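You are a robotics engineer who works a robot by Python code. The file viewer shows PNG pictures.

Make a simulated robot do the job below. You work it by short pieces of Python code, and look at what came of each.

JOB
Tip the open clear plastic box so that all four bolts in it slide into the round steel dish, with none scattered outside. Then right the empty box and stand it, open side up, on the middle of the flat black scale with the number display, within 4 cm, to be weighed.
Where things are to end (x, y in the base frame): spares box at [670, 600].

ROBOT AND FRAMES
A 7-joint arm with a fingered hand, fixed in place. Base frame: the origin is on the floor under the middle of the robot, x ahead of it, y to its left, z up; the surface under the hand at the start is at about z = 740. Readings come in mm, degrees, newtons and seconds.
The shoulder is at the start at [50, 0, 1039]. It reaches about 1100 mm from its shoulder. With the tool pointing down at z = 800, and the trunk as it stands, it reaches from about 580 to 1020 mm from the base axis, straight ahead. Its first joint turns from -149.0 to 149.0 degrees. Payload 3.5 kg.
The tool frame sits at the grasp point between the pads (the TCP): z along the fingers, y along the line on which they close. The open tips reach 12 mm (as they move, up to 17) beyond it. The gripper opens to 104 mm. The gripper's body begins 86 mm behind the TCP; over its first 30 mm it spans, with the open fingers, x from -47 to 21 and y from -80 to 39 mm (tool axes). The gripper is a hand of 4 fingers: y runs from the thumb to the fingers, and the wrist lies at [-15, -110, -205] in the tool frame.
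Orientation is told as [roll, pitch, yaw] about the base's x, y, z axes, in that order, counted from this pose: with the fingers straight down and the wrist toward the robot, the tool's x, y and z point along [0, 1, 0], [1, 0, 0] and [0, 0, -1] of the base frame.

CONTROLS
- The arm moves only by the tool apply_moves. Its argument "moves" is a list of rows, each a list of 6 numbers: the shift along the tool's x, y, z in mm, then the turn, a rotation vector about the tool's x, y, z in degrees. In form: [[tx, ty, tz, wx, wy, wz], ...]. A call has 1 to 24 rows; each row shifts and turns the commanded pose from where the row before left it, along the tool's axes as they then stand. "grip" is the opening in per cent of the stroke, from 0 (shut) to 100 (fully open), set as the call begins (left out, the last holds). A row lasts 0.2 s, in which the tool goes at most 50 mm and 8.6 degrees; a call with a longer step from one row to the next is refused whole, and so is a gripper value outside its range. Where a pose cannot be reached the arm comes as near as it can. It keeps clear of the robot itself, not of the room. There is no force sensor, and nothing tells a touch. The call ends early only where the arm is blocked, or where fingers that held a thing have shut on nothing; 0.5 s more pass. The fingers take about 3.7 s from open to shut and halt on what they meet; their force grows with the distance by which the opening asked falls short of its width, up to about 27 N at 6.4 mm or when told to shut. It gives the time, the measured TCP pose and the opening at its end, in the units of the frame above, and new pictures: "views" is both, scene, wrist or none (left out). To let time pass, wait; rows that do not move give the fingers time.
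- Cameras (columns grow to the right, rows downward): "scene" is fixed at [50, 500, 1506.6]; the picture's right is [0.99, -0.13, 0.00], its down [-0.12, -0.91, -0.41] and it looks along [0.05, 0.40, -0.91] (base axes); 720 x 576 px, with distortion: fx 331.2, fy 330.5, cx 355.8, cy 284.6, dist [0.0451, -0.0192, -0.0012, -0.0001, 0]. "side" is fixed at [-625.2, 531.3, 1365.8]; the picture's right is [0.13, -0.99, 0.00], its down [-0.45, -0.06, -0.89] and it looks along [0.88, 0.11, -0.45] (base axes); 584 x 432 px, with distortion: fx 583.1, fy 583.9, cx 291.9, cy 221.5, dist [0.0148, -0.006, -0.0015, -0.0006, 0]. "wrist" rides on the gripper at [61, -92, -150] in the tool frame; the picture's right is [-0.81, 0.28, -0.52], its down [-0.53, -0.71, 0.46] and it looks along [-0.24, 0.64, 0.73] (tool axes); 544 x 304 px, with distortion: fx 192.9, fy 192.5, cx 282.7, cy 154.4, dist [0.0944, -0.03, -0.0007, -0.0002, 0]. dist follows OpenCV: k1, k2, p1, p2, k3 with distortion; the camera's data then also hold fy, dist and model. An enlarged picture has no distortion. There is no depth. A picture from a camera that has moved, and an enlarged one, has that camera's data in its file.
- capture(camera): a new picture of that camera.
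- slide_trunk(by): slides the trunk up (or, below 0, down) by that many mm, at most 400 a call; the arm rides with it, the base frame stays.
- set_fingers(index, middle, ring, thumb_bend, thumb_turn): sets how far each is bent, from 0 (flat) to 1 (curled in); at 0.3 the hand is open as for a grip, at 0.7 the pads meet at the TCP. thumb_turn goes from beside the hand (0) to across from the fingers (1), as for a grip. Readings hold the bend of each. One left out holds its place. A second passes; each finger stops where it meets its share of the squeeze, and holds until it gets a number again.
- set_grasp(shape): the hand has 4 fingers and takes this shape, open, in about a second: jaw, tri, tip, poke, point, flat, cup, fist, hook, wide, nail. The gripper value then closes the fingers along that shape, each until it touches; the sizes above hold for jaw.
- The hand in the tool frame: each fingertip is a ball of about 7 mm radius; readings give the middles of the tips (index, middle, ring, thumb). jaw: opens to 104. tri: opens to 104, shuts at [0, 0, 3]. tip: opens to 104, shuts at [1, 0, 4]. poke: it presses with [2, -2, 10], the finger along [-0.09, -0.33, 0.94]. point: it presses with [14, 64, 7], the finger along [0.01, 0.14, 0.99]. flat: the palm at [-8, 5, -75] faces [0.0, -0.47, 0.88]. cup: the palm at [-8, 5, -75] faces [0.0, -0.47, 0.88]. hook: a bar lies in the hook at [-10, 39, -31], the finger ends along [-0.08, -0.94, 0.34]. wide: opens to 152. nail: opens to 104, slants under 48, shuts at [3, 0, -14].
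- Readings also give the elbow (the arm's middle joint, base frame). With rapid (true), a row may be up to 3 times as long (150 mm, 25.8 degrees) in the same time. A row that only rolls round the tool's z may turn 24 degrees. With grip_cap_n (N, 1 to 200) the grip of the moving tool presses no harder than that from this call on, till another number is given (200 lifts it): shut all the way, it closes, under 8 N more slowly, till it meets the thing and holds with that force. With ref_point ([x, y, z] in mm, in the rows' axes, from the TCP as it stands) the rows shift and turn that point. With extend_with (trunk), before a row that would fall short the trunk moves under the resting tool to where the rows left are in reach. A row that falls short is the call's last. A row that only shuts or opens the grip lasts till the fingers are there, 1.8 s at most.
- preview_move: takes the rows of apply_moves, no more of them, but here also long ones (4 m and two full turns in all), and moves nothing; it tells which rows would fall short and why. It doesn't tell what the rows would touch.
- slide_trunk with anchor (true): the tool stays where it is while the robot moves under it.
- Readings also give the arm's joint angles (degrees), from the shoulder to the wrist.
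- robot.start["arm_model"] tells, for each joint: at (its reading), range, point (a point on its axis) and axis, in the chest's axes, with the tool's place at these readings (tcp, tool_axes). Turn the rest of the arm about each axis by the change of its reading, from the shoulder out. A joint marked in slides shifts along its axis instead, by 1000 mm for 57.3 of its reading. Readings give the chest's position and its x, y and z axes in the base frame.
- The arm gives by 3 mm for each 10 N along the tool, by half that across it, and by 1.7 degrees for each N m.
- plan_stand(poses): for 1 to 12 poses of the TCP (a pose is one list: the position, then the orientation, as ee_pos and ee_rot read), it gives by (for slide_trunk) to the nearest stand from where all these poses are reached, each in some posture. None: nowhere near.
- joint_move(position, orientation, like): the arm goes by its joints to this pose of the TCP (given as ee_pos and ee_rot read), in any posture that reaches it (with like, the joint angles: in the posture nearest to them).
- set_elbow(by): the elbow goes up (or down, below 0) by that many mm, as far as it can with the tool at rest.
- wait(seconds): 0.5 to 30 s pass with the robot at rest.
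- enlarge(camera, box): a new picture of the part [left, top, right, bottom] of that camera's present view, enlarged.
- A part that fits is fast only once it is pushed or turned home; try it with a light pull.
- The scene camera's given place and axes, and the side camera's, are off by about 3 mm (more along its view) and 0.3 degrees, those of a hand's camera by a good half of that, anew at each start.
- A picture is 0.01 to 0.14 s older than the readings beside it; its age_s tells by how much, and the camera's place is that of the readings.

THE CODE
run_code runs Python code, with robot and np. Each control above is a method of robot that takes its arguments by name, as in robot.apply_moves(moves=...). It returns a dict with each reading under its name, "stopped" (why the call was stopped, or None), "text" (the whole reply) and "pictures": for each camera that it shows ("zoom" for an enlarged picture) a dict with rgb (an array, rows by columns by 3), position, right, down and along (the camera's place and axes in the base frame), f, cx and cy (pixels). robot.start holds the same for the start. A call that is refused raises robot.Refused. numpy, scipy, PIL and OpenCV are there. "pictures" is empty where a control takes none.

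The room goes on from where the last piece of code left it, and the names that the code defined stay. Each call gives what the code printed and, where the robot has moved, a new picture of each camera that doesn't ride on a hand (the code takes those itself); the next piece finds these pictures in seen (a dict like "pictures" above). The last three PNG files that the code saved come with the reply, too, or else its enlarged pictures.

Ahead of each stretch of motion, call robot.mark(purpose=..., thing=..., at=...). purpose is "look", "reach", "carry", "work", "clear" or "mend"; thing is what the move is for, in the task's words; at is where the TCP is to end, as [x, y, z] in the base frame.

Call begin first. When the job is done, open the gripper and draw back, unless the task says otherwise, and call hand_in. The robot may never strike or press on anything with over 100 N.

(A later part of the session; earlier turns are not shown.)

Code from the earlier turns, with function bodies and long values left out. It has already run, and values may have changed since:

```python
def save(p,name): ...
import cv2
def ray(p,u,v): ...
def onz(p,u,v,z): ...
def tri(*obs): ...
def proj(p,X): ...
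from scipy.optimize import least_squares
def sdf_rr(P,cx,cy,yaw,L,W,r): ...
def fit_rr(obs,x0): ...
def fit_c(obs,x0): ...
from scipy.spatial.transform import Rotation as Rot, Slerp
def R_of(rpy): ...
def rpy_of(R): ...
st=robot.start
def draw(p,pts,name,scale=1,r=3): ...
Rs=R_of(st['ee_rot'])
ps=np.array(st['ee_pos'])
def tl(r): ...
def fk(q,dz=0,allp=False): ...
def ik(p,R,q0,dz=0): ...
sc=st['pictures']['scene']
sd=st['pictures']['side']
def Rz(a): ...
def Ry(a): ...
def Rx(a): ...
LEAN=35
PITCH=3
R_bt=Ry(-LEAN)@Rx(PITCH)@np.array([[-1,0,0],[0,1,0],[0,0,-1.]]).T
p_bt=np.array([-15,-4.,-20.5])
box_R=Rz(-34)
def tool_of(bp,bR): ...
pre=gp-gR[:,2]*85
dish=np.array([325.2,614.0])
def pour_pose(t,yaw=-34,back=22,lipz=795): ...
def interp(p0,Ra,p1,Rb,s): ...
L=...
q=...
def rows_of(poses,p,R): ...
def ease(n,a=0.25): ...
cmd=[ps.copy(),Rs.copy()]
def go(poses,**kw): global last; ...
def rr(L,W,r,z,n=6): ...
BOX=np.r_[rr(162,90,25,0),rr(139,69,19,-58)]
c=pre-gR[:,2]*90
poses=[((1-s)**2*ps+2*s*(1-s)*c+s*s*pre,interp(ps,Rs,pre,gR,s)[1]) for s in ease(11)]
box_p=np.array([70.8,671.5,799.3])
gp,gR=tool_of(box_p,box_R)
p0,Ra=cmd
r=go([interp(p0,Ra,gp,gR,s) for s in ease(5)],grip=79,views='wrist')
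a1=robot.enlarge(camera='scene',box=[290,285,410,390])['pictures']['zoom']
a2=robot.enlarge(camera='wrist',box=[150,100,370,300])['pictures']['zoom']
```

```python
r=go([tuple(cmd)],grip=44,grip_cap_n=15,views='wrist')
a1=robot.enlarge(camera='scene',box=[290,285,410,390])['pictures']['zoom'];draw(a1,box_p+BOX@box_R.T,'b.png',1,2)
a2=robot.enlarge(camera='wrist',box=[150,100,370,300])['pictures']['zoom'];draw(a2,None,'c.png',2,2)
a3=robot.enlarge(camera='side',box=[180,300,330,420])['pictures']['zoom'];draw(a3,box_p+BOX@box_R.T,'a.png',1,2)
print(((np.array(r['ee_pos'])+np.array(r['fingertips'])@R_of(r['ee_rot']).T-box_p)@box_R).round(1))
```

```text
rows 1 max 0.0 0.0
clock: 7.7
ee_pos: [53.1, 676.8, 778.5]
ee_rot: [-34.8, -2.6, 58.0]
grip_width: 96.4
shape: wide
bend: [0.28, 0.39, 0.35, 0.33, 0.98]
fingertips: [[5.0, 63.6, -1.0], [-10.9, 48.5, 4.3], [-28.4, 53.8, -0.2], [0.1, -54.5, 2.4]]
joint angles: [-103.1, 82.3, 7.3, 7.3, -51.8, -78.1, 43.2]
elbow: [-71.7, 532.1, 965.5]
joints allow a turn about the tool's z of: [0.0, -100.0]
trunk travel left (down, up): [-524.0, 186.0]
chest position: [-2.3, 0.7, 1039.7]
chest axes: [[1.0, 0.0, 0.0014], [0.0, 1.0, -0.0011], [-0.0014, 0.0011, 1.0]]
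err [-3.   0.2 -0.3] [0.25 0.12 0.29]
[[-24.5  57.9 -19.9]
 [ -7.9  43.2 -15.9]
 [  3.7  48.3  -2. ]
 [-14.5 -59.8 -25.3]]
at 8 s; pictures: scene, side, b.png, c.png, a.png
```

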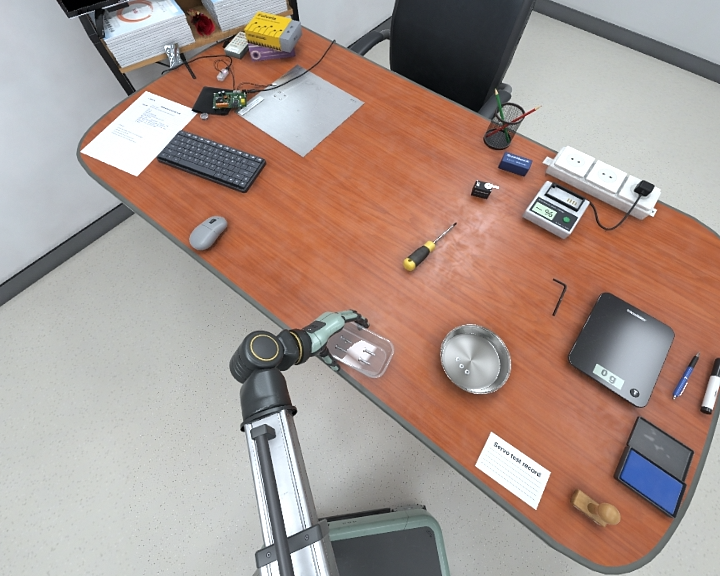

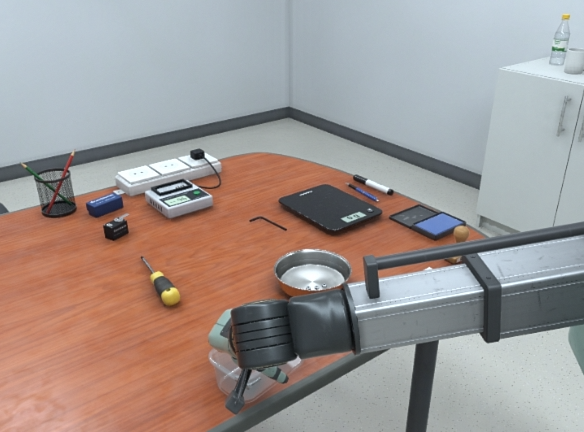

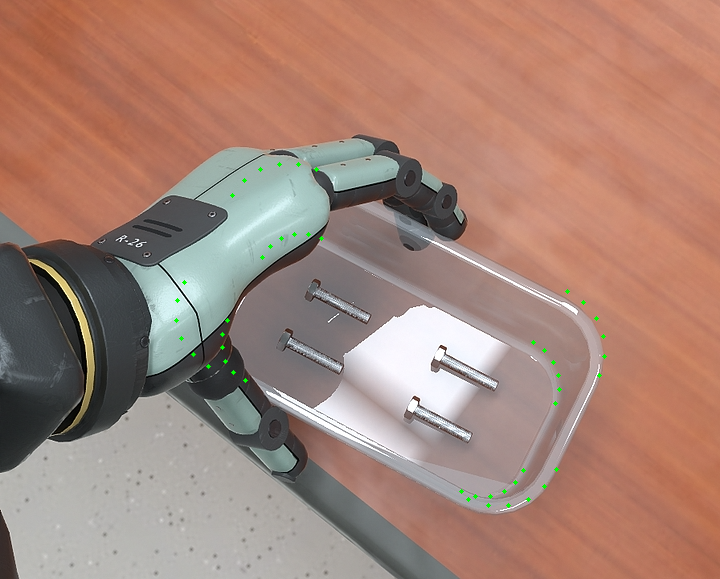

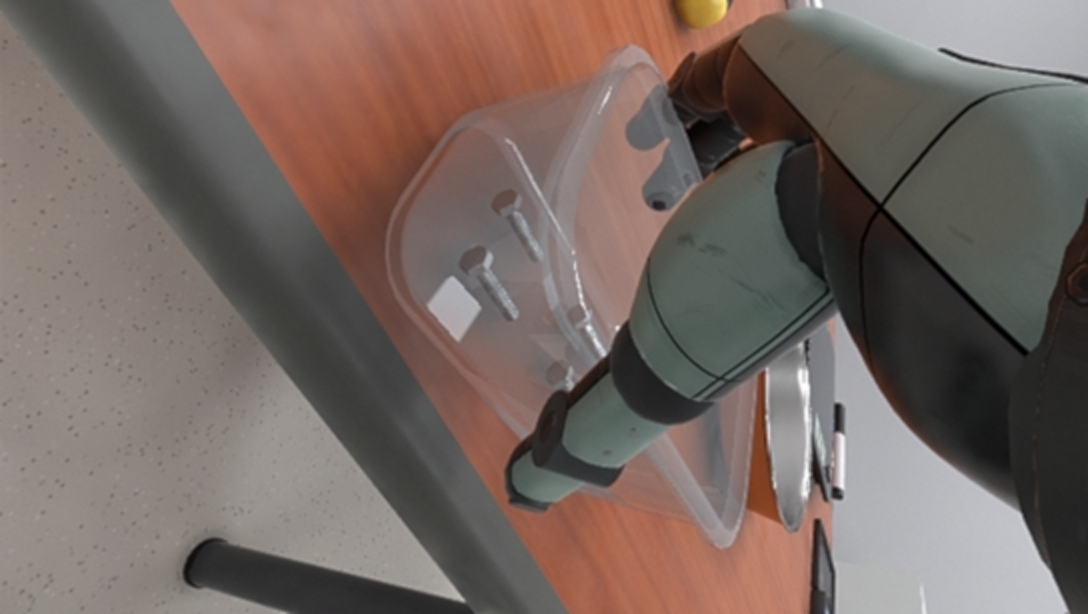

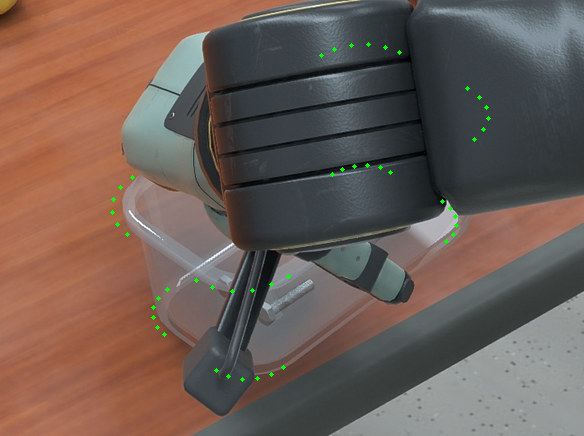

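```python
a1=robot.enlarge(camera='scene',box=[325,298,385,346])['pictures']['zoom'];draw(a1,None,'b.png',1,2)
a2=robot.enlarge(camera='wrist',box=[260,105,355,170])['pictures']['zoom'];draw(a2,None,'c.png',2,2)
a3=robot.enlarge(camera='scene',box=[300,335,360,383])['pictures']['zoom'];draw(a3,None,'a.png',1,2)
print(robot.capture(camera='wrist')['text'])
```

```text
taken
at 8 s; pictures: b.png, c.png, a.png
```

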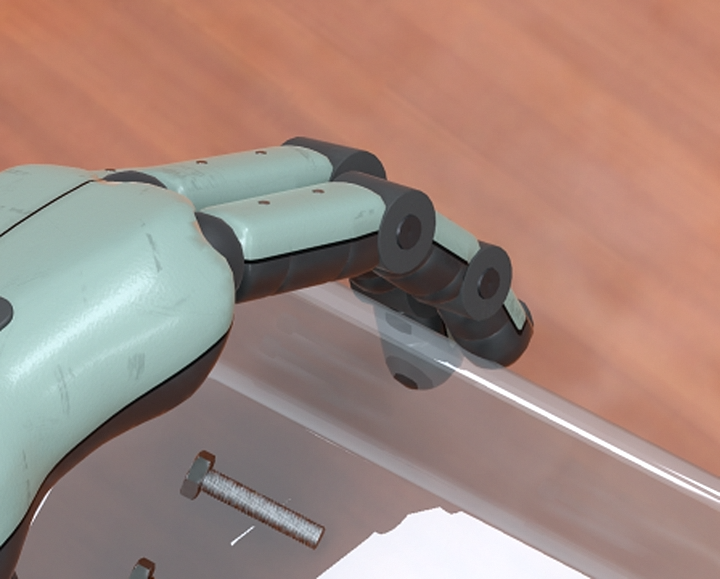

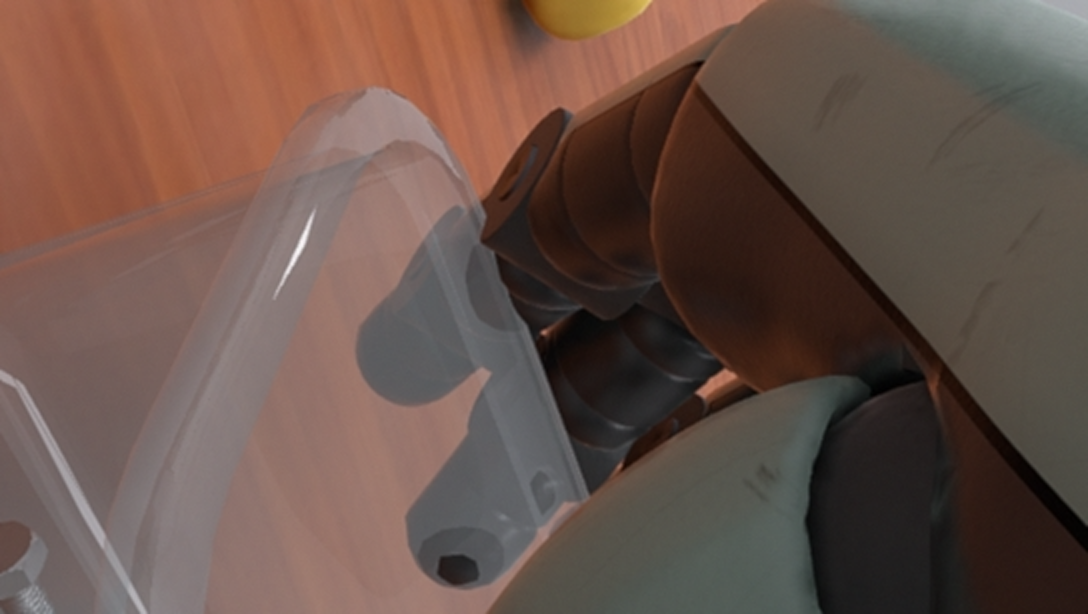

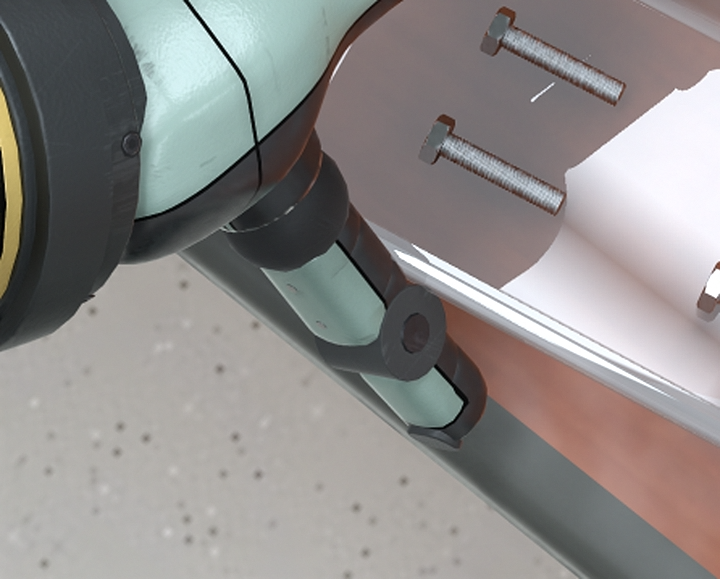

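```python
g_meas=(np.array(last['ee_pos']),R_of(last['ee_rot']))
wg=robot.enlarge(camera='wrist',box=[150,100,370,300])['pictures']['zoom']
sg=robot.enlarge(camera='scene',box=[290,285,410,390])['pictures']['zoom']
robot.mark(purpose='carry',thing='clear plastic box',at=[225,677,845])
p0,Ra=cmd
r=go([(p0+d,Ra) for d in ([0,0,4],[1,0,13],[4,0,24],[8,0,32])],views='wrist')
a1=robot.enlarge(camera='scene',box=[290,285,410,390])['pictures']['zoom'];draw(a1,None,'b.png',1,2)
a2=robot.enlarge(camera='wrist',box=[150,100,370,300])['pictures']['zoom'];draw(a2,None,'c.png',2,2)
a3=robot.enlarge(camera='side',box=[180,290,330,410])['pictures']['zoom'];draw(a3,None,'a.png',1,2)
```

```text
rows 4 max 11.4 0.0
clock: 8.9
ee_pos: [62.3, 677.1, 810.3]
ee_rot: [-35.1, -2.3, 57.9]
grip_width: 97.3
shape: wide
bend: [0.28, 0.38, 0.34, 0.33, 0.98]
fingertips: [[6.1, 63.2, 0.1], [-11.1, 47.6, 5.0], [-28.4, 53.8, -0.2], [-0.2, -52.2, 4.1]]
joint angles: [-102.3, 85.1, 7.2, 7.2, -51.2, -79.6, 40.3]
elbow: [-67.4, 536.8, 990.8]
joints allow a turn about the tool's z of: [0.0, -100.0]
trunk travel left (down, up): [-524.0, 186.0]
chest position: [-2.2, 1.0, 1039.7]
chest axes: [[1.0, 0.0, 0.0012], [0.0, 1.0, -0.0014], [-0.0012, 0.0014, 1.0]]
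err [-1.8  0.5 -0.5] [-0.17  0.03  0.18]
at 9 s; pictures: scene, side, b.png, c.png, a.png
```

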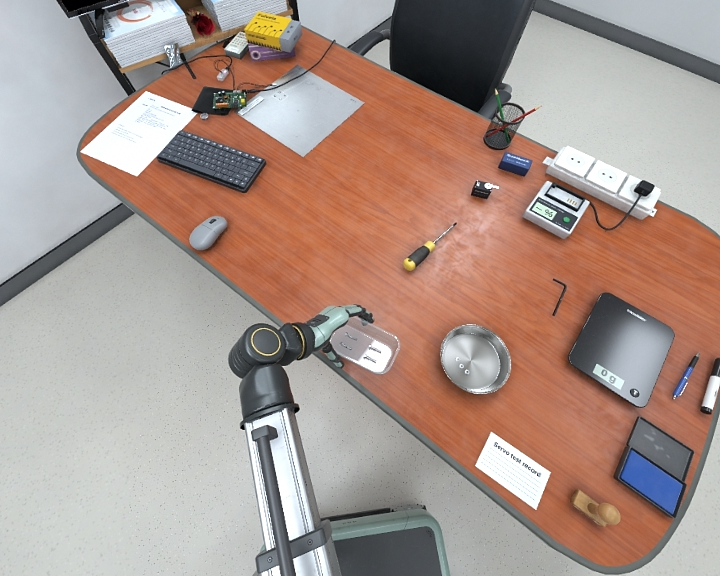

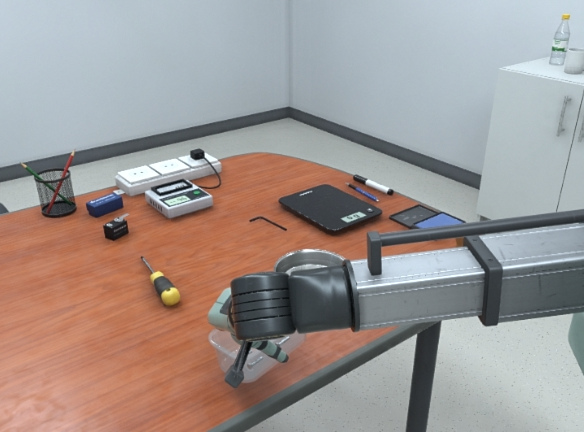

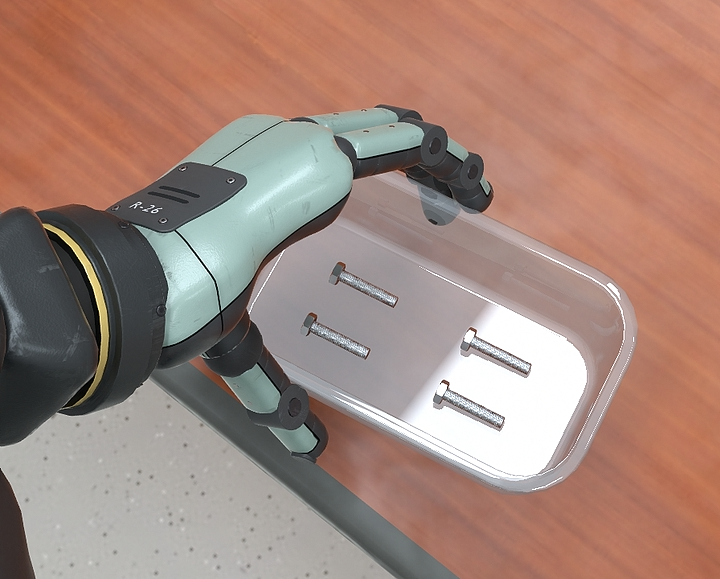

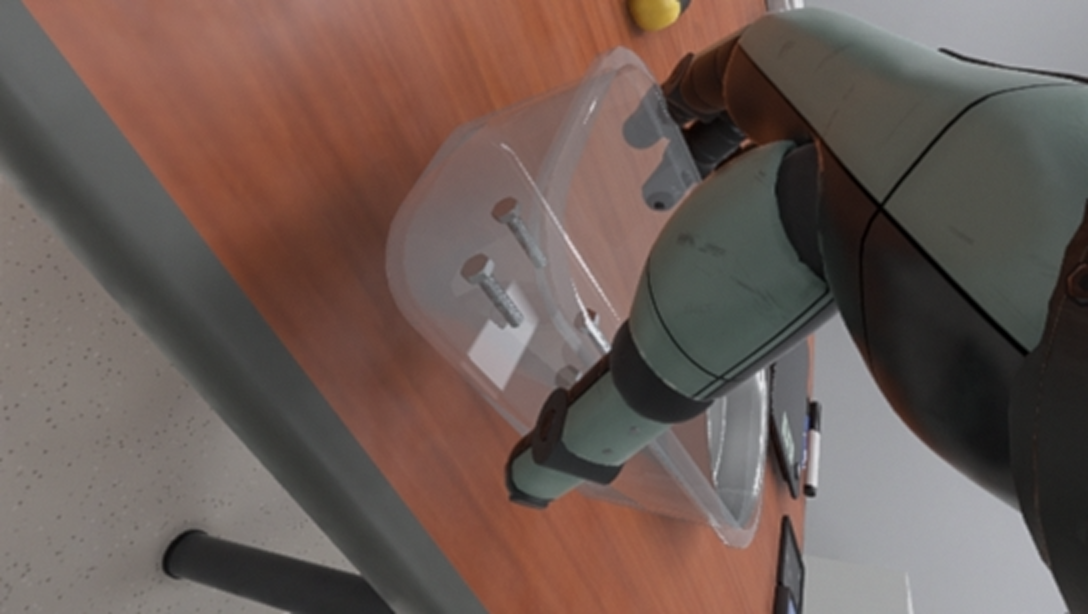

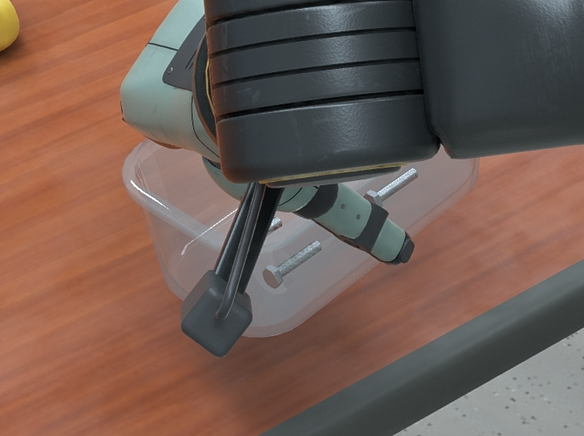

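```python
B0=np.array([71.,671.3,799.5]);BR0=Rz(-34)
bolts0=np.array([[42.4,704.6,750.4],[29,684.5,751.8],[91.8,670.5,751.3],[78.3,650.8,751.5],[64.6,689.7,749.7],[51,670.3,749.7],[113.9,656.4,749],[100.6,636.7,749.2]])
bl=(bolts0-B0)@BR0
def dense(L,W,r,z):
    P=rr(L,W,r,z,20);P=np.r_[P,P[:1]];s=np.r_[0,np.cumsum(np.linalg.norm(np.diff(P,axis=0),axis=1))]
    t=np.linspace(0,s[-1],600);return np.stack([np.interp(t,s,P[:,i]) for i in range(3)],1)
RIM=dense(161.5,90,27,-1);BOT=dense(138.5,69,20,-57)
def fit_box(pts,curves,p0,R0_):
    def f(x):
        R=R0_@Rot.from_rotvec(x[3:],degrees=True).as_matrix();p=p0+x[:3];out=[]
        for cam,X,uv,wt in pts:
            W=p+R@X;d=(W-cam['position'])@cam['along']
            out+=list(wt*(proj(cam,W)[0]-uv)*d/cam['f'])
        for cam,C,uvs,wt in curves:
            W=p+C@R.T;U=proj(cam,W);d=(p-cam['position'])@cam['along']
            hull=cv2.convexHull(U.astype(np.float32),returnPoints=False)[:,0];H=U[hull]
            E=np.roll(H,-1,0)-H;N=np.stack([E[:,1],-E[:,0]],1);N/=np.linalg.norm(N,axis=1)[:,None]+1e-12
            if ((H-H.mean(0))*N).sum()<0:N=-N
            for uv in uvs: out.append(wt*((np.array(uv)-H)*N).sum(1).max()*d/cam['f'])
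        return np.array(out)
    r=least_squares(f,np.zeros(6)+1e-3,diff_step=None,x_scale=1.0)
    return p0+r.x[:3],R0_@Rot.from_rotvec(r.x[3:],degrees=True).as_matrix(),r
pts=[(a1,bl[i],np.array(uv),1) for i,uv in enumerate([(337,272),(309,323),(469,339),(441,393),(396,302),(368,354),(529,371),(502,424)])]+[(a3,bl[1],np.array((272,276)),1),(a3,bl[5],np.array((318,245)),1),(a3,bl[7],np.array((414,173)),1),(a3,bl[4],np.array((279,222)),1)]
cur=[(a1,RIM,[(500,222),(590,265),(625,293),(637,330),(622,375),(590,440),(565,477),(525,493),(480,484),(400,446),(330,408)],1),(a3,RIM,[(122,175),(128,155),(145,141),(135,200)],1),(a3,BOT,[(260,336),(290,330),(350,290),(430,228),(165,283)],.5)]
bp,bR,res=fit_box(pts,cur,B0+[8,0,32],BR0);print(res.x.round(2),res.fun.round(1))
tp,tR=np.array(last['ee_pos']),R_of(last['ee_rot'])
print(bp,Rot.from_matrix(bR).as_euler('ZYX',degrees=True))
print('tool in box',(tp-bp)@bR)
W=bp+np.r_[RIM[::15],BOT[::15],bl]@bR.T
draw(a1,W,'a.png',1,2);draw(a2,W,'b.png',2,2);draw(a3,W,'c.png',1,2)
w_lift=a2
```

```text
[ 0.16 -2.32  0.07 -0.36 -3.37 -0.73] [ 0.2  1.1  0.   1.  -0.2  0.6  0.1  0.1 -0.1  0.7 -0.2  0.3 -0.2 -0.5
  0.1 -0.4 -0.7 -0.5 -1.4 -0.4 -1.1 -0.7 -1.4 -1.2  1.5  1.4  1.4  0.8
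 -0.7 -1.2 -1.  -0.5  0.6  1.6  0.9 -0.4  0.6  0.2 -1.  -0.7 -0.2  0.9
  1.1  0.5]
[ 79.15830302 668.98442481 831.56926838] [-34.71747028  -3.37539155  -0.33416001]
tool in box [-19.69931808  -2.81301461 -20.16111443]
at 9 s; pictures: a.png, b.png, c.png
```

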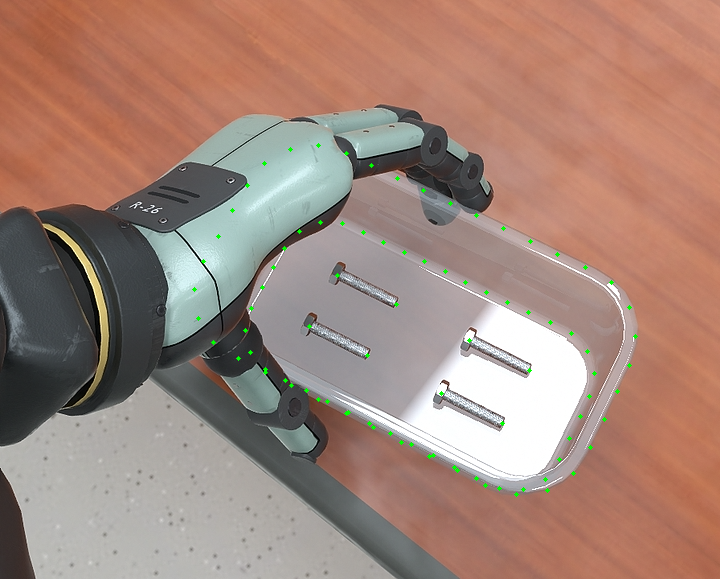

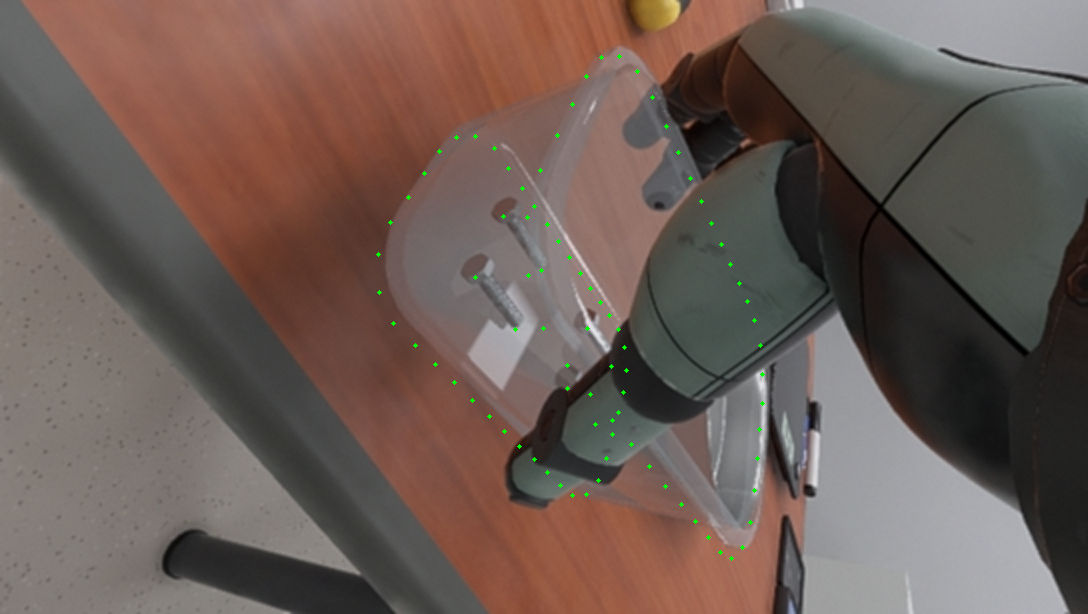

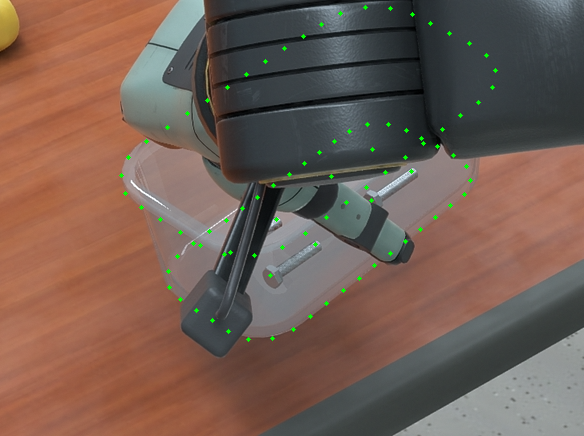

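```python
from scipy.interpolate import PchipInterpolator as PC
p_bt=(tp-bp)@bR;R_bt=bR.T@tR
LIP=np.array([81,0,0.])
def box_at(lip,yaw,t,roll=0):
    R=Rz(yaw)@Ry(t)@Rx(roll);return np.array(lip)-R@LIP,R
SURF=np.concatenate([RIM[::3]*(1-s)+BOT[::3]*s for s in np.linspace(0,1,25)])
ang=np.linspace(0,2*np.pi,200);DR=np.stack([dish[0]+74*np.cos(ang),dish[1]+74*np.sin(ang),0*ang+783],1)
from scipy.spatial import cKDTree
DT=cKDTree(DR)
def clear(bp,bR):
    W=bp+SURF@bR.T;return DT.query(W)[0].min().round(1),W[:,2].min().round(1)
lip0=bp+bR@LIP;YAW=-33
lipT=dish-22*Rz(YAW)[:2,0]
n=np.arange(1,22)
hs=PC([-1,0,2,5,8,11,14,22],[0,0,.1,.45,.8,.97,1,1])(n)
ts=PC([-1,0,4,8,12,16,19,21,22],[-3.4,-3.4,2,15,34,56,71,76,76])(n)
zs=PC([-1,0,3,6,9,12,16,19,21,22],[lip0[2],lip0[2],850,856,849,837,818,802,797,797])(n)
poses=[]
for h,t,z in zip(hs,ts,zs):
    b=box_at(np.r_[lip0[:2]+(lipT-lip0[:2])*h,z],-34.7+(YAW+34.7)*h,t);poses.append(tool_of(*b));print(round(t),clear(*b),poses[-1][0].round())
```

```text
-3 (np.float64(97.7), np.float64(774.7)) [ 67. 677. 814.]
-2 (np.float64(89.3), np.float64(783.9)) [ 78. 678. 822.]
0 (np.float64(77.2), np.float64(793.0)) [ 92. 678. 830.]
2 (np.float64(60.4), np.float64(796.2)) [112. 678. 836.]
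4 (np.float64(44.8), np.float64(799.1)) [132. 679. 843.]
8 (np.float64(31.6), np.float64(801.0)) [152. 679. 849.]
11 (np.float64(21.3), np.float64(801.2)) [171. 679. 855.]
15 (np.float64(17.1), np.float64(800.1)) [187. 679. 859.]
19 (np.float64(16.0), np.float64(799.0)) [200. 679. 863.]
24 (np.float64(16.0), np.float64(798.2)) [211. 678. 868.]
29 (np.float64(15.5), np.float64(797.1)) [218. 677. 872.]
34 (np.float64(14.5), np.float64(796.3)) [223. 675. 877.]
39 (np.float64(13.6), np.float64(795.9)) [229. 673. 881.]
45 (np.float64(12.9), np.float64(795.8)) [233. 670. 885.]
51 (np.float64(12.9), np.float64(795.9)) [239. 667. 888.]
56 (np.float64(13.0), np.float64(795.9)) [244. 663. 890.]
61 (np.float64(13.0), np.float64(795.5)) [250. 659. 891.]
67 (np.float64(12.6), np.float64(794.9)) [256. 655. 891.]
71 (np.float64(12.2), np.float64(794.6)) [262. 652. 891.]
74 (np.float64(12.0), np.float64(794.6)) [266. 649. 890.]
76 (np.float64(11.9), np.float64(794.6)) [268. 648. 890.]
at 9 s; pictures: none, as the robot has not moved
```

```python
robot.mark(purpose='work',thing='clear plastic box: tip the bolts into the steel dish',at=poses[-1][0].round().tolist())
r=go(poses)
def look(sb=[400,270,560,410],db=[230,185,400,325],ov=True):
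    global a1,a2,a3,bp,bR
    tp,tR=np.array(last['ee_pos']),R_of(last['ee_rot']);bR=tR@R_bt.T;bp=tp-bR@p_bt
    W=bp+np.r_[RIM[::20],BOT[::20]]@bR.T if ov else None
    a1=robot.enlarge(camera='scene',box=sb)['pictures']['zoom'];draw(a1,W,'a.png',1,2)
    a2=robot.enlarge(camera='wrist',box=[150,100,370,300])['pictures']['zoom'];draw(a2,W,'b.png',2,2)
    a3=robot.enlarge(camera='side',box=db)['pictures']['zoom'];draw(a3,W,'c.png',1,2)
look()
```

```text
rows 21 max 20.9 5.6
clock: 13.5
ee_pos: [267.9, 650.3, 888.5]
ee_rot: [44.3, -3.2, 54.7]
grip_width: 98.2
shape: wide
bend: [0.26, 0.37, 0.33, 0.32, 0.98]
fingertips: [[4.8, 67.2, -0.7], [-11.1, 49.6, 5.4], [-28.1, 54.6, 1.3], [0.0, -54.4, 2.8]]
joint angles: [-59.2, 88.0, 4.0, 4.0, 44.7, -46.2, -0.6]
elbow: [274.0, 376.7, 1022.7]
joints allow a turn about the tool's z of: [130.0, -140.0]
trunk travel left (down, up): [-524.0, 186.0]
chest position: [-0.7, 0.8, 1038.5]
chest axes: [[1.0, 0.0, 0.0007], [0.0, 1.0, -0.0012], [-0.0007, 0.0012, 1.0]]
err [-0.5  2.8 -1.3] [ 0.06 -0.13 -0.2 ]
at 14 s; pictures: scene, side, a.png, b.png, c.png
```

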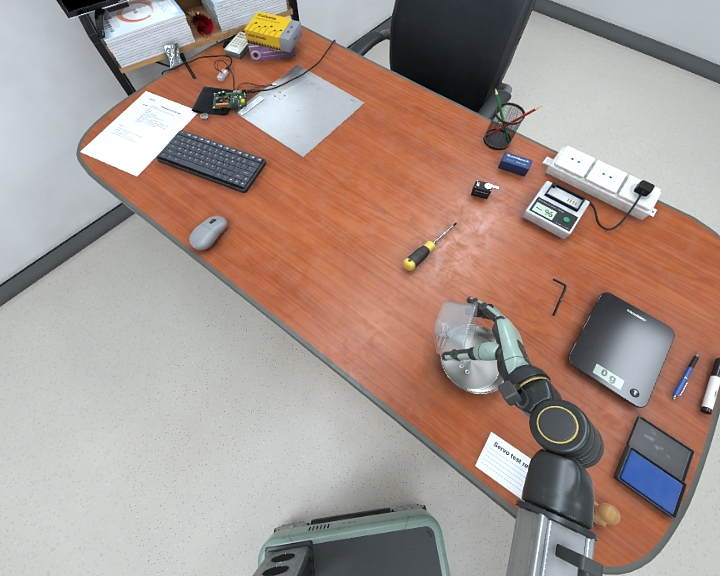

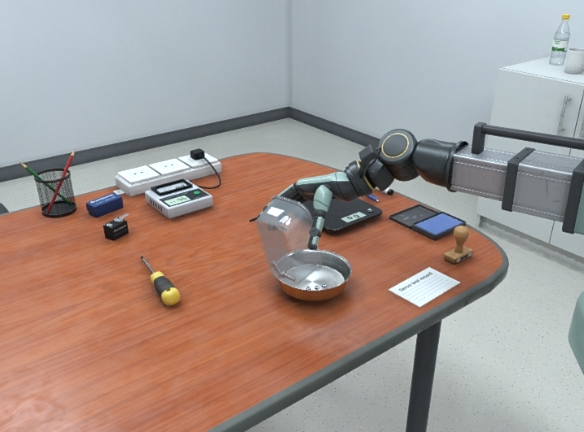

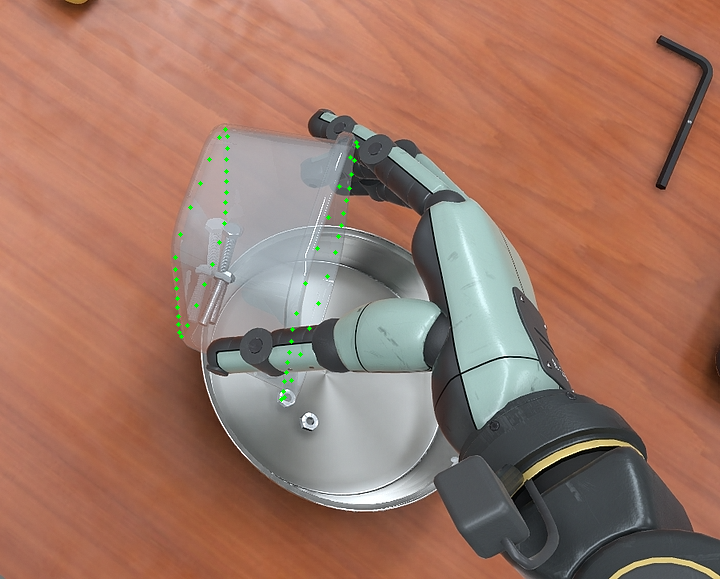

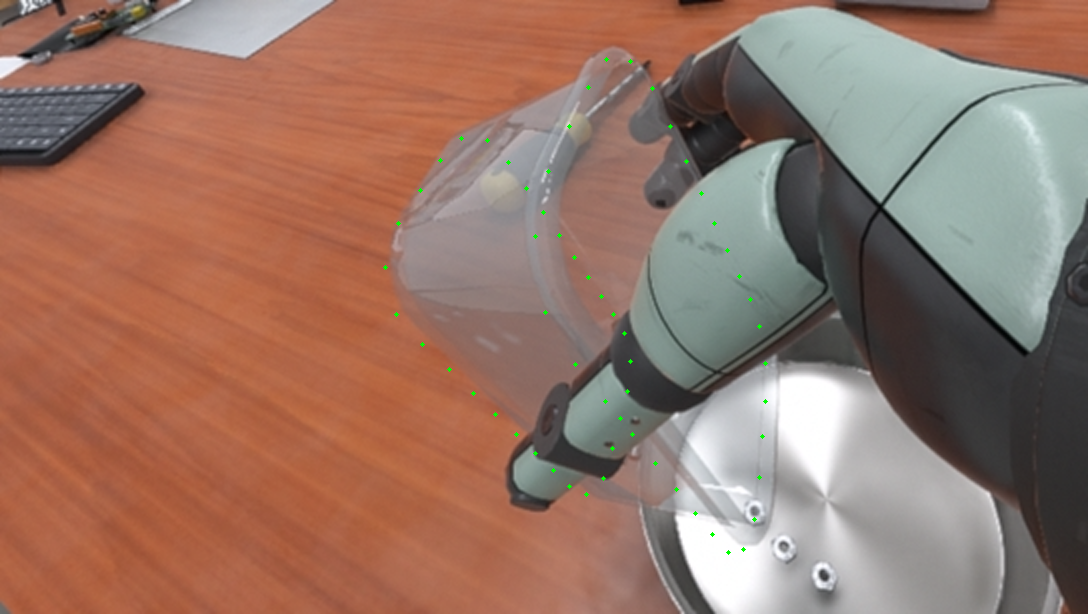

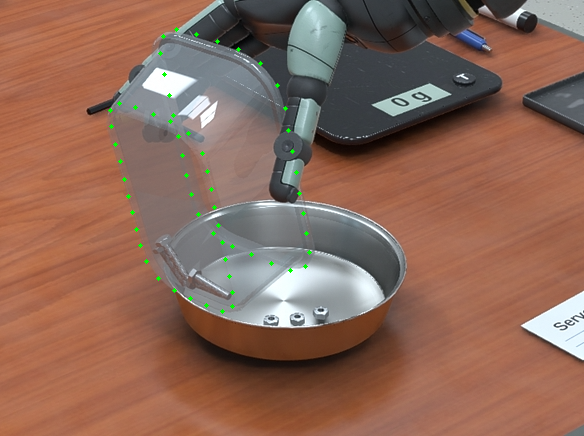

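```python
n=np.arange(1,18)
ts=PC([-1,0,2,5,10,15,17,18],[76,76,82,94,107,118,120,120])(n)
zs=np.interp(ts,[76,85,95,105,120],[797,795,790,787,787])
poses=[]
for t,z in zip(ts,zs):
    s=min(1,(t-76)/20)
    b=box_at(np.r_[lipT+s*np.array([-2,-3]),z],YAW,t);poses.append(tool_of(*b));print(round(t),clear(*b),(poses[-1][0]+poses[-1][1]@[-15,-110,-205]).round())
robot.mark(purpose='work',thing='clear plastic box: tip the bolts into the steel dish',at=poses[-1][0].round().tolist())
r=go(poses)
look([410,280,560,410],[240,195,400,320],False)
```

```text
78 (np.float64(13.4), np.float64(796.3)) [ 334.  458. 1015.]
82 (np.float64(15.9), np.float64(795.8)) [ 346.  450. 1006.]
86 (np.float64(18.1), np.float64(794.7)) [357. 442. 996.]
90 (np.float64(19.4), np.float64(792.6)) [369. 433. 982.]
94 (np.float64(20.5), np.float64(790.8)) [379. 426. 970.]
97 (np.float64(21.8), np.float64(789.8)) [386. 420. 959.]
100 (np.float64(23.0), np.float64(789.0)) [393. 416. 950.]
102 (np.float64(24.1), np.float64(788.3)) [399. 412. 941.]
105 (np.float64(25.1), np.float64(787.6)) [404. 409. 932.]
107 (np.float64(26.6), np.float64(787.5)) [409. 406. 923.]
109 (np.float64(28.1), np.float64(787.6)) [413. 403. 915.]
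112 (np.float64(29.5), np.float64(787.6)) [418. 400. 905.]
114 (np.float64(30.7), np.float64(787.6)) [422. 397. 896.]
116 (np.float64(30.8), np.float64(787.7)) [425. 395. 888.]
118 (np.float64(30.8), np.float64(787.7)) [427. 394. 882.]
119 (np.float64(30.8), np.float64(787.7)) [429. 393. 876.]
120 (np.float64(30.8), np.float64(787.7)) [430. 392. 874.]
rows 17 max 7.6 4.3
clock: 17.5
ee_pos: [327.8, 605.7, 883.8]
ee_rot: [88.1, -0.8, 53.5]
grip_width: 98.2
shape: wide
bend: [0.26, 0.37, 0.33, 0.32, 0.98]
fingertips: [[4.8, 65.8, -0.3], [-11.1, 49.6, 5.4], [-28.1, 54.6, 1.3], [0.0, -53.1, 3.2]]
joint angles: [-46.1, 73.3, 4.9, 4.9, 98.3, -61.4, -20.3]
elbow: [362.2, 323.6, 902.7]
joints allow a turn about the tool's z of: [130.0, -100.0]
trunk travel left (down, up): [-524.0, 186.0]
chest position: [-0.6, 0.6, 1038.5]
chest axes: [[1.0, 0.0, 0.0006], [0.0, 1.0, -0.0011], [-0.0006, 0.0011, 1.0]]
err [-3.   3.  -0.5] [-0.11 -0.23  0.15]
at 17 s; pictures: scene, side, a.png, b.png, c.png
```

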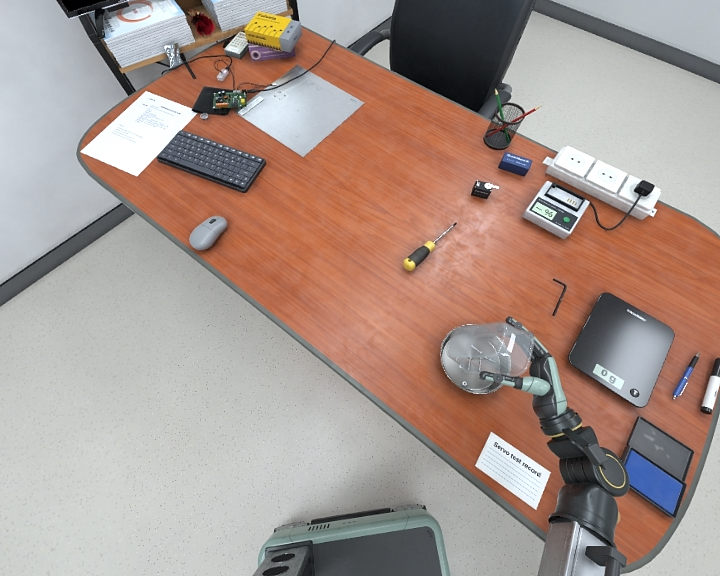

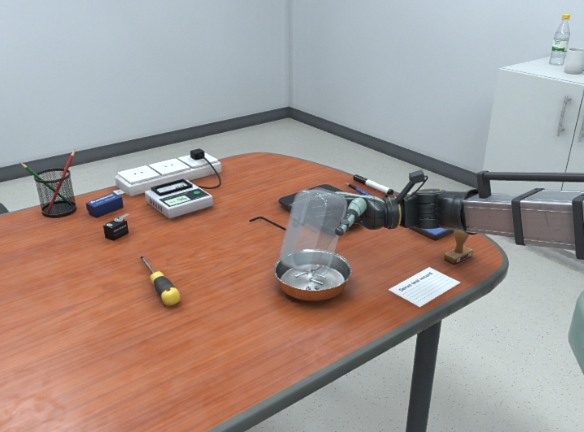

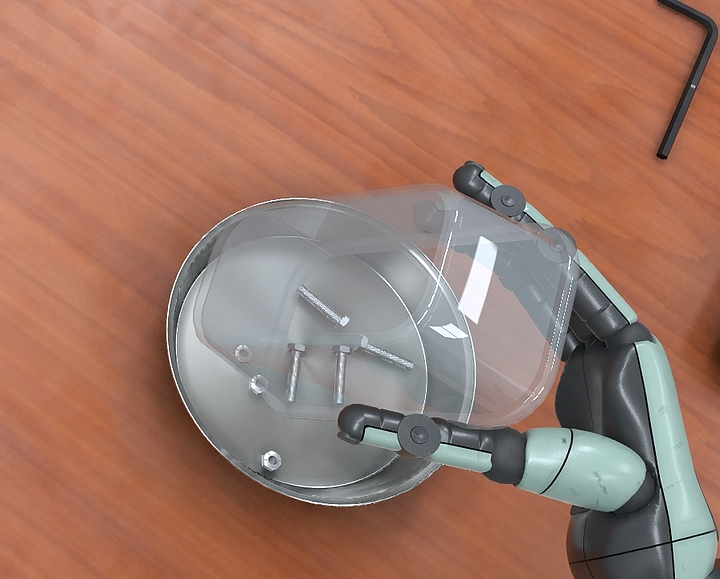

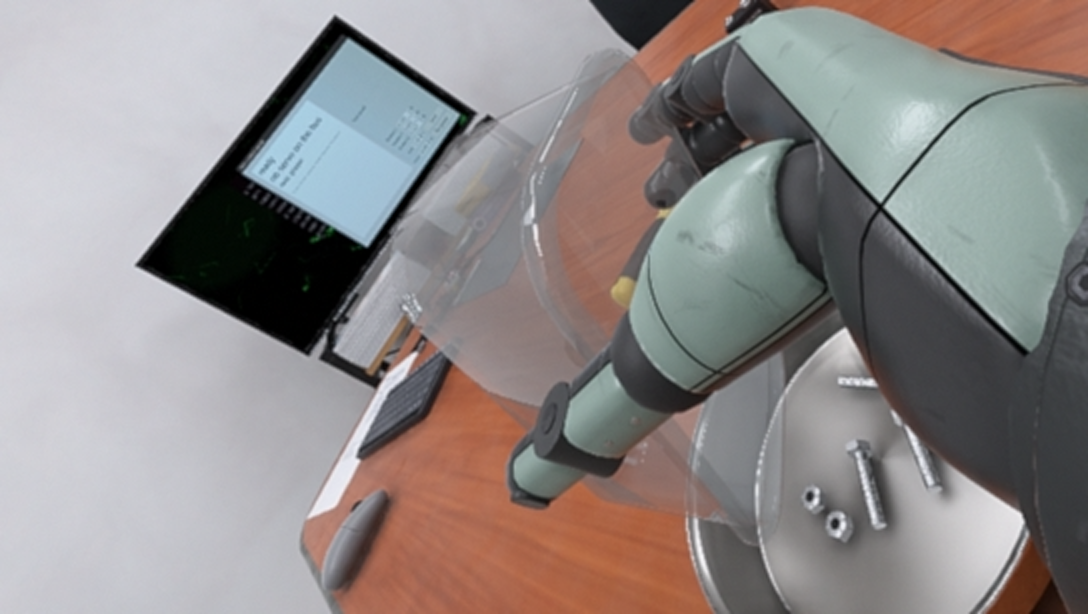

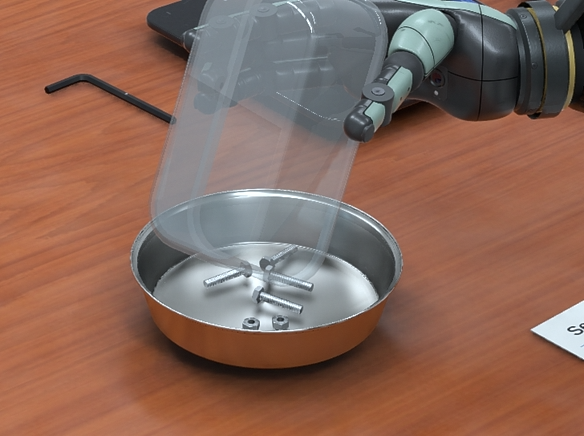

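```python
print('card',tri((sc,491,432),(sd,388.5,288)),tri((sc,475.5,465),(sd,419,306)),tri((sc,535,508.5),(sd,460.5,281.5)))
print('bolts',tri((a1,297,348),(a3,258,295)),tri((a1,342,350),(a3,266,274)),tri((a1,344,320),(a3,247,270)),tri((a1,363,343),(a3,266,264)))
off=np.array([-1.5,2,-0.7])
place_p=np.array([669,602,816.5]);place_R=Rz(-44.6)
hp,hR=tool_of(place_p+[0,0,22],place_R);hp=hp-off
p0,Ra=cmd
N=22;S=ease(N,0.25);SR=np.r_[ease(N-2,0.2),1,1]
c1=p0+[30,0,45];c2=hp+[-40,0,75]
poses=[((1-s)**3*p0+3*s*(1-s)**2*c1+3*s*s*(1-s)*c2+s**3*hp,interp(p0,Ra,hp,hR,sr)[1]) for s,sr in zip(S,SR)]
q=np.array(last['joint angles'])
for P,Q in poses:
    R_=Q@R_bt.T;q,c=ik(P,Q,q);print(P.round(),clear(P-R_@p_bt,R_),(P+Q@[-15,-110,-205]).round(),q.round())
A=np.array(rows_of(poses,*cmd));print(np.linalg.norm(A[:,3:],axis=1).max())
```

```text
card (array([327.7, 467.2, 748.6]), [0.1, 0.1]) (array([280.5, 412.6, 744.9]), [0.1, 0.1]) (array([371.2, 328.3, 746.9]), [0.9, 0.9])
bolts (array([322.3, 617.8, 759. ]), [0.7, 0.7]) (array([344.6, 614.7, 758.9]), [0.1, 0.1]) (array([350.2, 627.8, 757.5]), [1.7, 1.7]) (array([356.3, 616.4, 758.3]), [0.5, 0.5])
[331. 603. 885.] (np.float64(31.7), np.float64(787.9)) [430. 392. 878.] [-46.  73.   5.   5.  97. -61. -20.]
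[333. 603. 887.] (np.float64(34.1), np.float64(788.5)) [432. 391. 890.] [-46.  75.   5.   5.  94. -60. -19.]
[337. 603. 890.] (np.float64(37.2), np.float64(789.7)) [434. 392. 911.] [-46.  77.   5.   5.  89. -59. -17.]
[344. 603. 894.] (np.float64(34.7), np.float64(791.9)) [436. 393. 938.] [-45.  80.   5.   5.  81. -58. -15.]
[355. 603. 898.] (np.float64(25.2), np.float64(795.7)) [440. 398. 969.] [-46.  83.   5.   5.  72. -57. -11.]
[371. 604. 902.] (np.float64(17.7), np.float64(800.6)) [446. 404. 997.] [-46.  86.   5.   5.  63. -56.  -8.]
[391. 604. 904.] (np.float64(25.1), np.float64(805.8)) [ 454.  413. 1022.] [-46.  88.   5.   5.  54. -56.  -6.]
[413. 605. 904.] (np.float64(25.9), np.float64(807.9)) [ 462.  424. 1043.] [-46.  90.   5.   5.  46. -57.  -4.]
[438. 606. 903.] (np.float64(37.5), np.float64(805.9)) [ 469.  437. 1061.] [-46.  92.   6.   6.  37. -57.  -3.]
[463. 606. 901.] (np.float64(63.3), np.float64(804.2)) [ 476.  451. 1074.] [-47.  93.   6.   6.  29. -57.  -2.]
[489. 607. 897.] (np.float64(90.0), np.float64(802.8)) [ 483.  466. 1082.] [-47.  94.   7.   7.  22. -57.  -1.]
[515. 608. 891.] (np.float64(111.5), np.float64(801.7)) [ 489.  483. 1086.] [-48.  94.   7.   7.  14. -57.  -1.]
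[541. 609. 885.] (np.float64(125.9), np.float64(800.8)) [ 493.  500. 1086.] [-48.  94.   8.   8.   6. -56.  -0.]
[566. 610. 877.] (np.float64(136.0), np.float64(800.2)) [ 497.  518. 1080.] [-49.  93.   8.   8.  -2. -55.   1.]
[589. 610. 868.] (np.float64(148.6), np.float64(799.8)) [ 498.  536. 1070.] [-50.  92.   9.   9. -10. -54.   2.]
[609. 611. 858.] (np.float64(163.3), np.float64(799.4)) [ 498.  554. 1055.] [-51.  91.   9.   9. -19. -53.   4.]
[627. 611. 848.] (np.float64(178.4), np.float64(797.9)) [ 498.  569. 1037.] [-52.  90.   9.   9. -27. -52.   6.]
[639. 612. 838.] (np.float64(190.1), np.float64(795.2)) [ 498.  579. 1021.] [-52.  88.  10.  10. -33. -52.   7.]
[647. 612. 830.] (np.float64(196.3), np.float64(791.6)) [ 499.  586. 1008.] [-52.  88.  10.  10. -36. -51.   9.]
[652. 612. 824.] (np.float64(199.3), np.float64(787.1)) [ 501.  588. 1001.] [-52.  87.  10.  10. -37. -51.   9.]
[654. 612. 820.] (np.float64(200.7), np.float64(783.4)) [504. 588. 997.] [-52.  87.  10.  10. -37. -50.   9.]
[654. 612. 819.] (np.float64(201.0), np.float64(782.2)) [504. 588. 996.] [-52.  87.  10.  10. -37. -50.   9.]
7.520924544229918
at 17 s; pictures: none, as the robot has not moved
```

```python
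c1=p0+[30,0,62]
poses=[((1-s)**3*p0+3*s*(1-s)**2*c1+3*s*s*(1-s)*c2+s**3*hp,interp(p0,Ra,hp,hR,sr)[1]) for s,sr in zip(S,SR)]
robot.mark(purpose='carry',thing='empty clear plastic box, to the scale',at=(hp-[0,0,24]).round().tolist())
r=go(poses)
look([560,280,710,410],[265,130,405,245],True)
```

```text
rows 22 max 26.9 7.5
clock: 22.4
ee_pos: [653.7, 614.7, 818.5]
ee_rot: [-31.9, -2.7, 48.1]
grip_width: 97.2
shape: wide
bend: [0.29, 0.38, 0.34, 0.34, 0.98]
fingertips: [[5.5, 62.5, -0.5], [-9.5, 48.7, 4.8], [-27.6, 54.7, 1.3], [-1.1, -50.4, 3.7]]
joint angles: [-52.4, 86.7, 9.9, 9.9, -37.3, -50.4, 8.9]
elbow: [442.6, 509.9, 1004.9]
joints allow a turn about the tool's z of: [90.0, -90.0]
trunk travel left (down, up): [-524.0, 186.0]
chest position: [-0.4, 0.9, 1038.5]
chest axes: [[1.0, 0.0, 0.0004], [0.0, 1.0, -0.0014], [-0.0004, 0.0014, 1.0]]
err [-0.8  2.9 -0.5] [-0.17 -0.06  0.21]
at 22 s; pictures: scene, side, a.png, b.png, c.png
```

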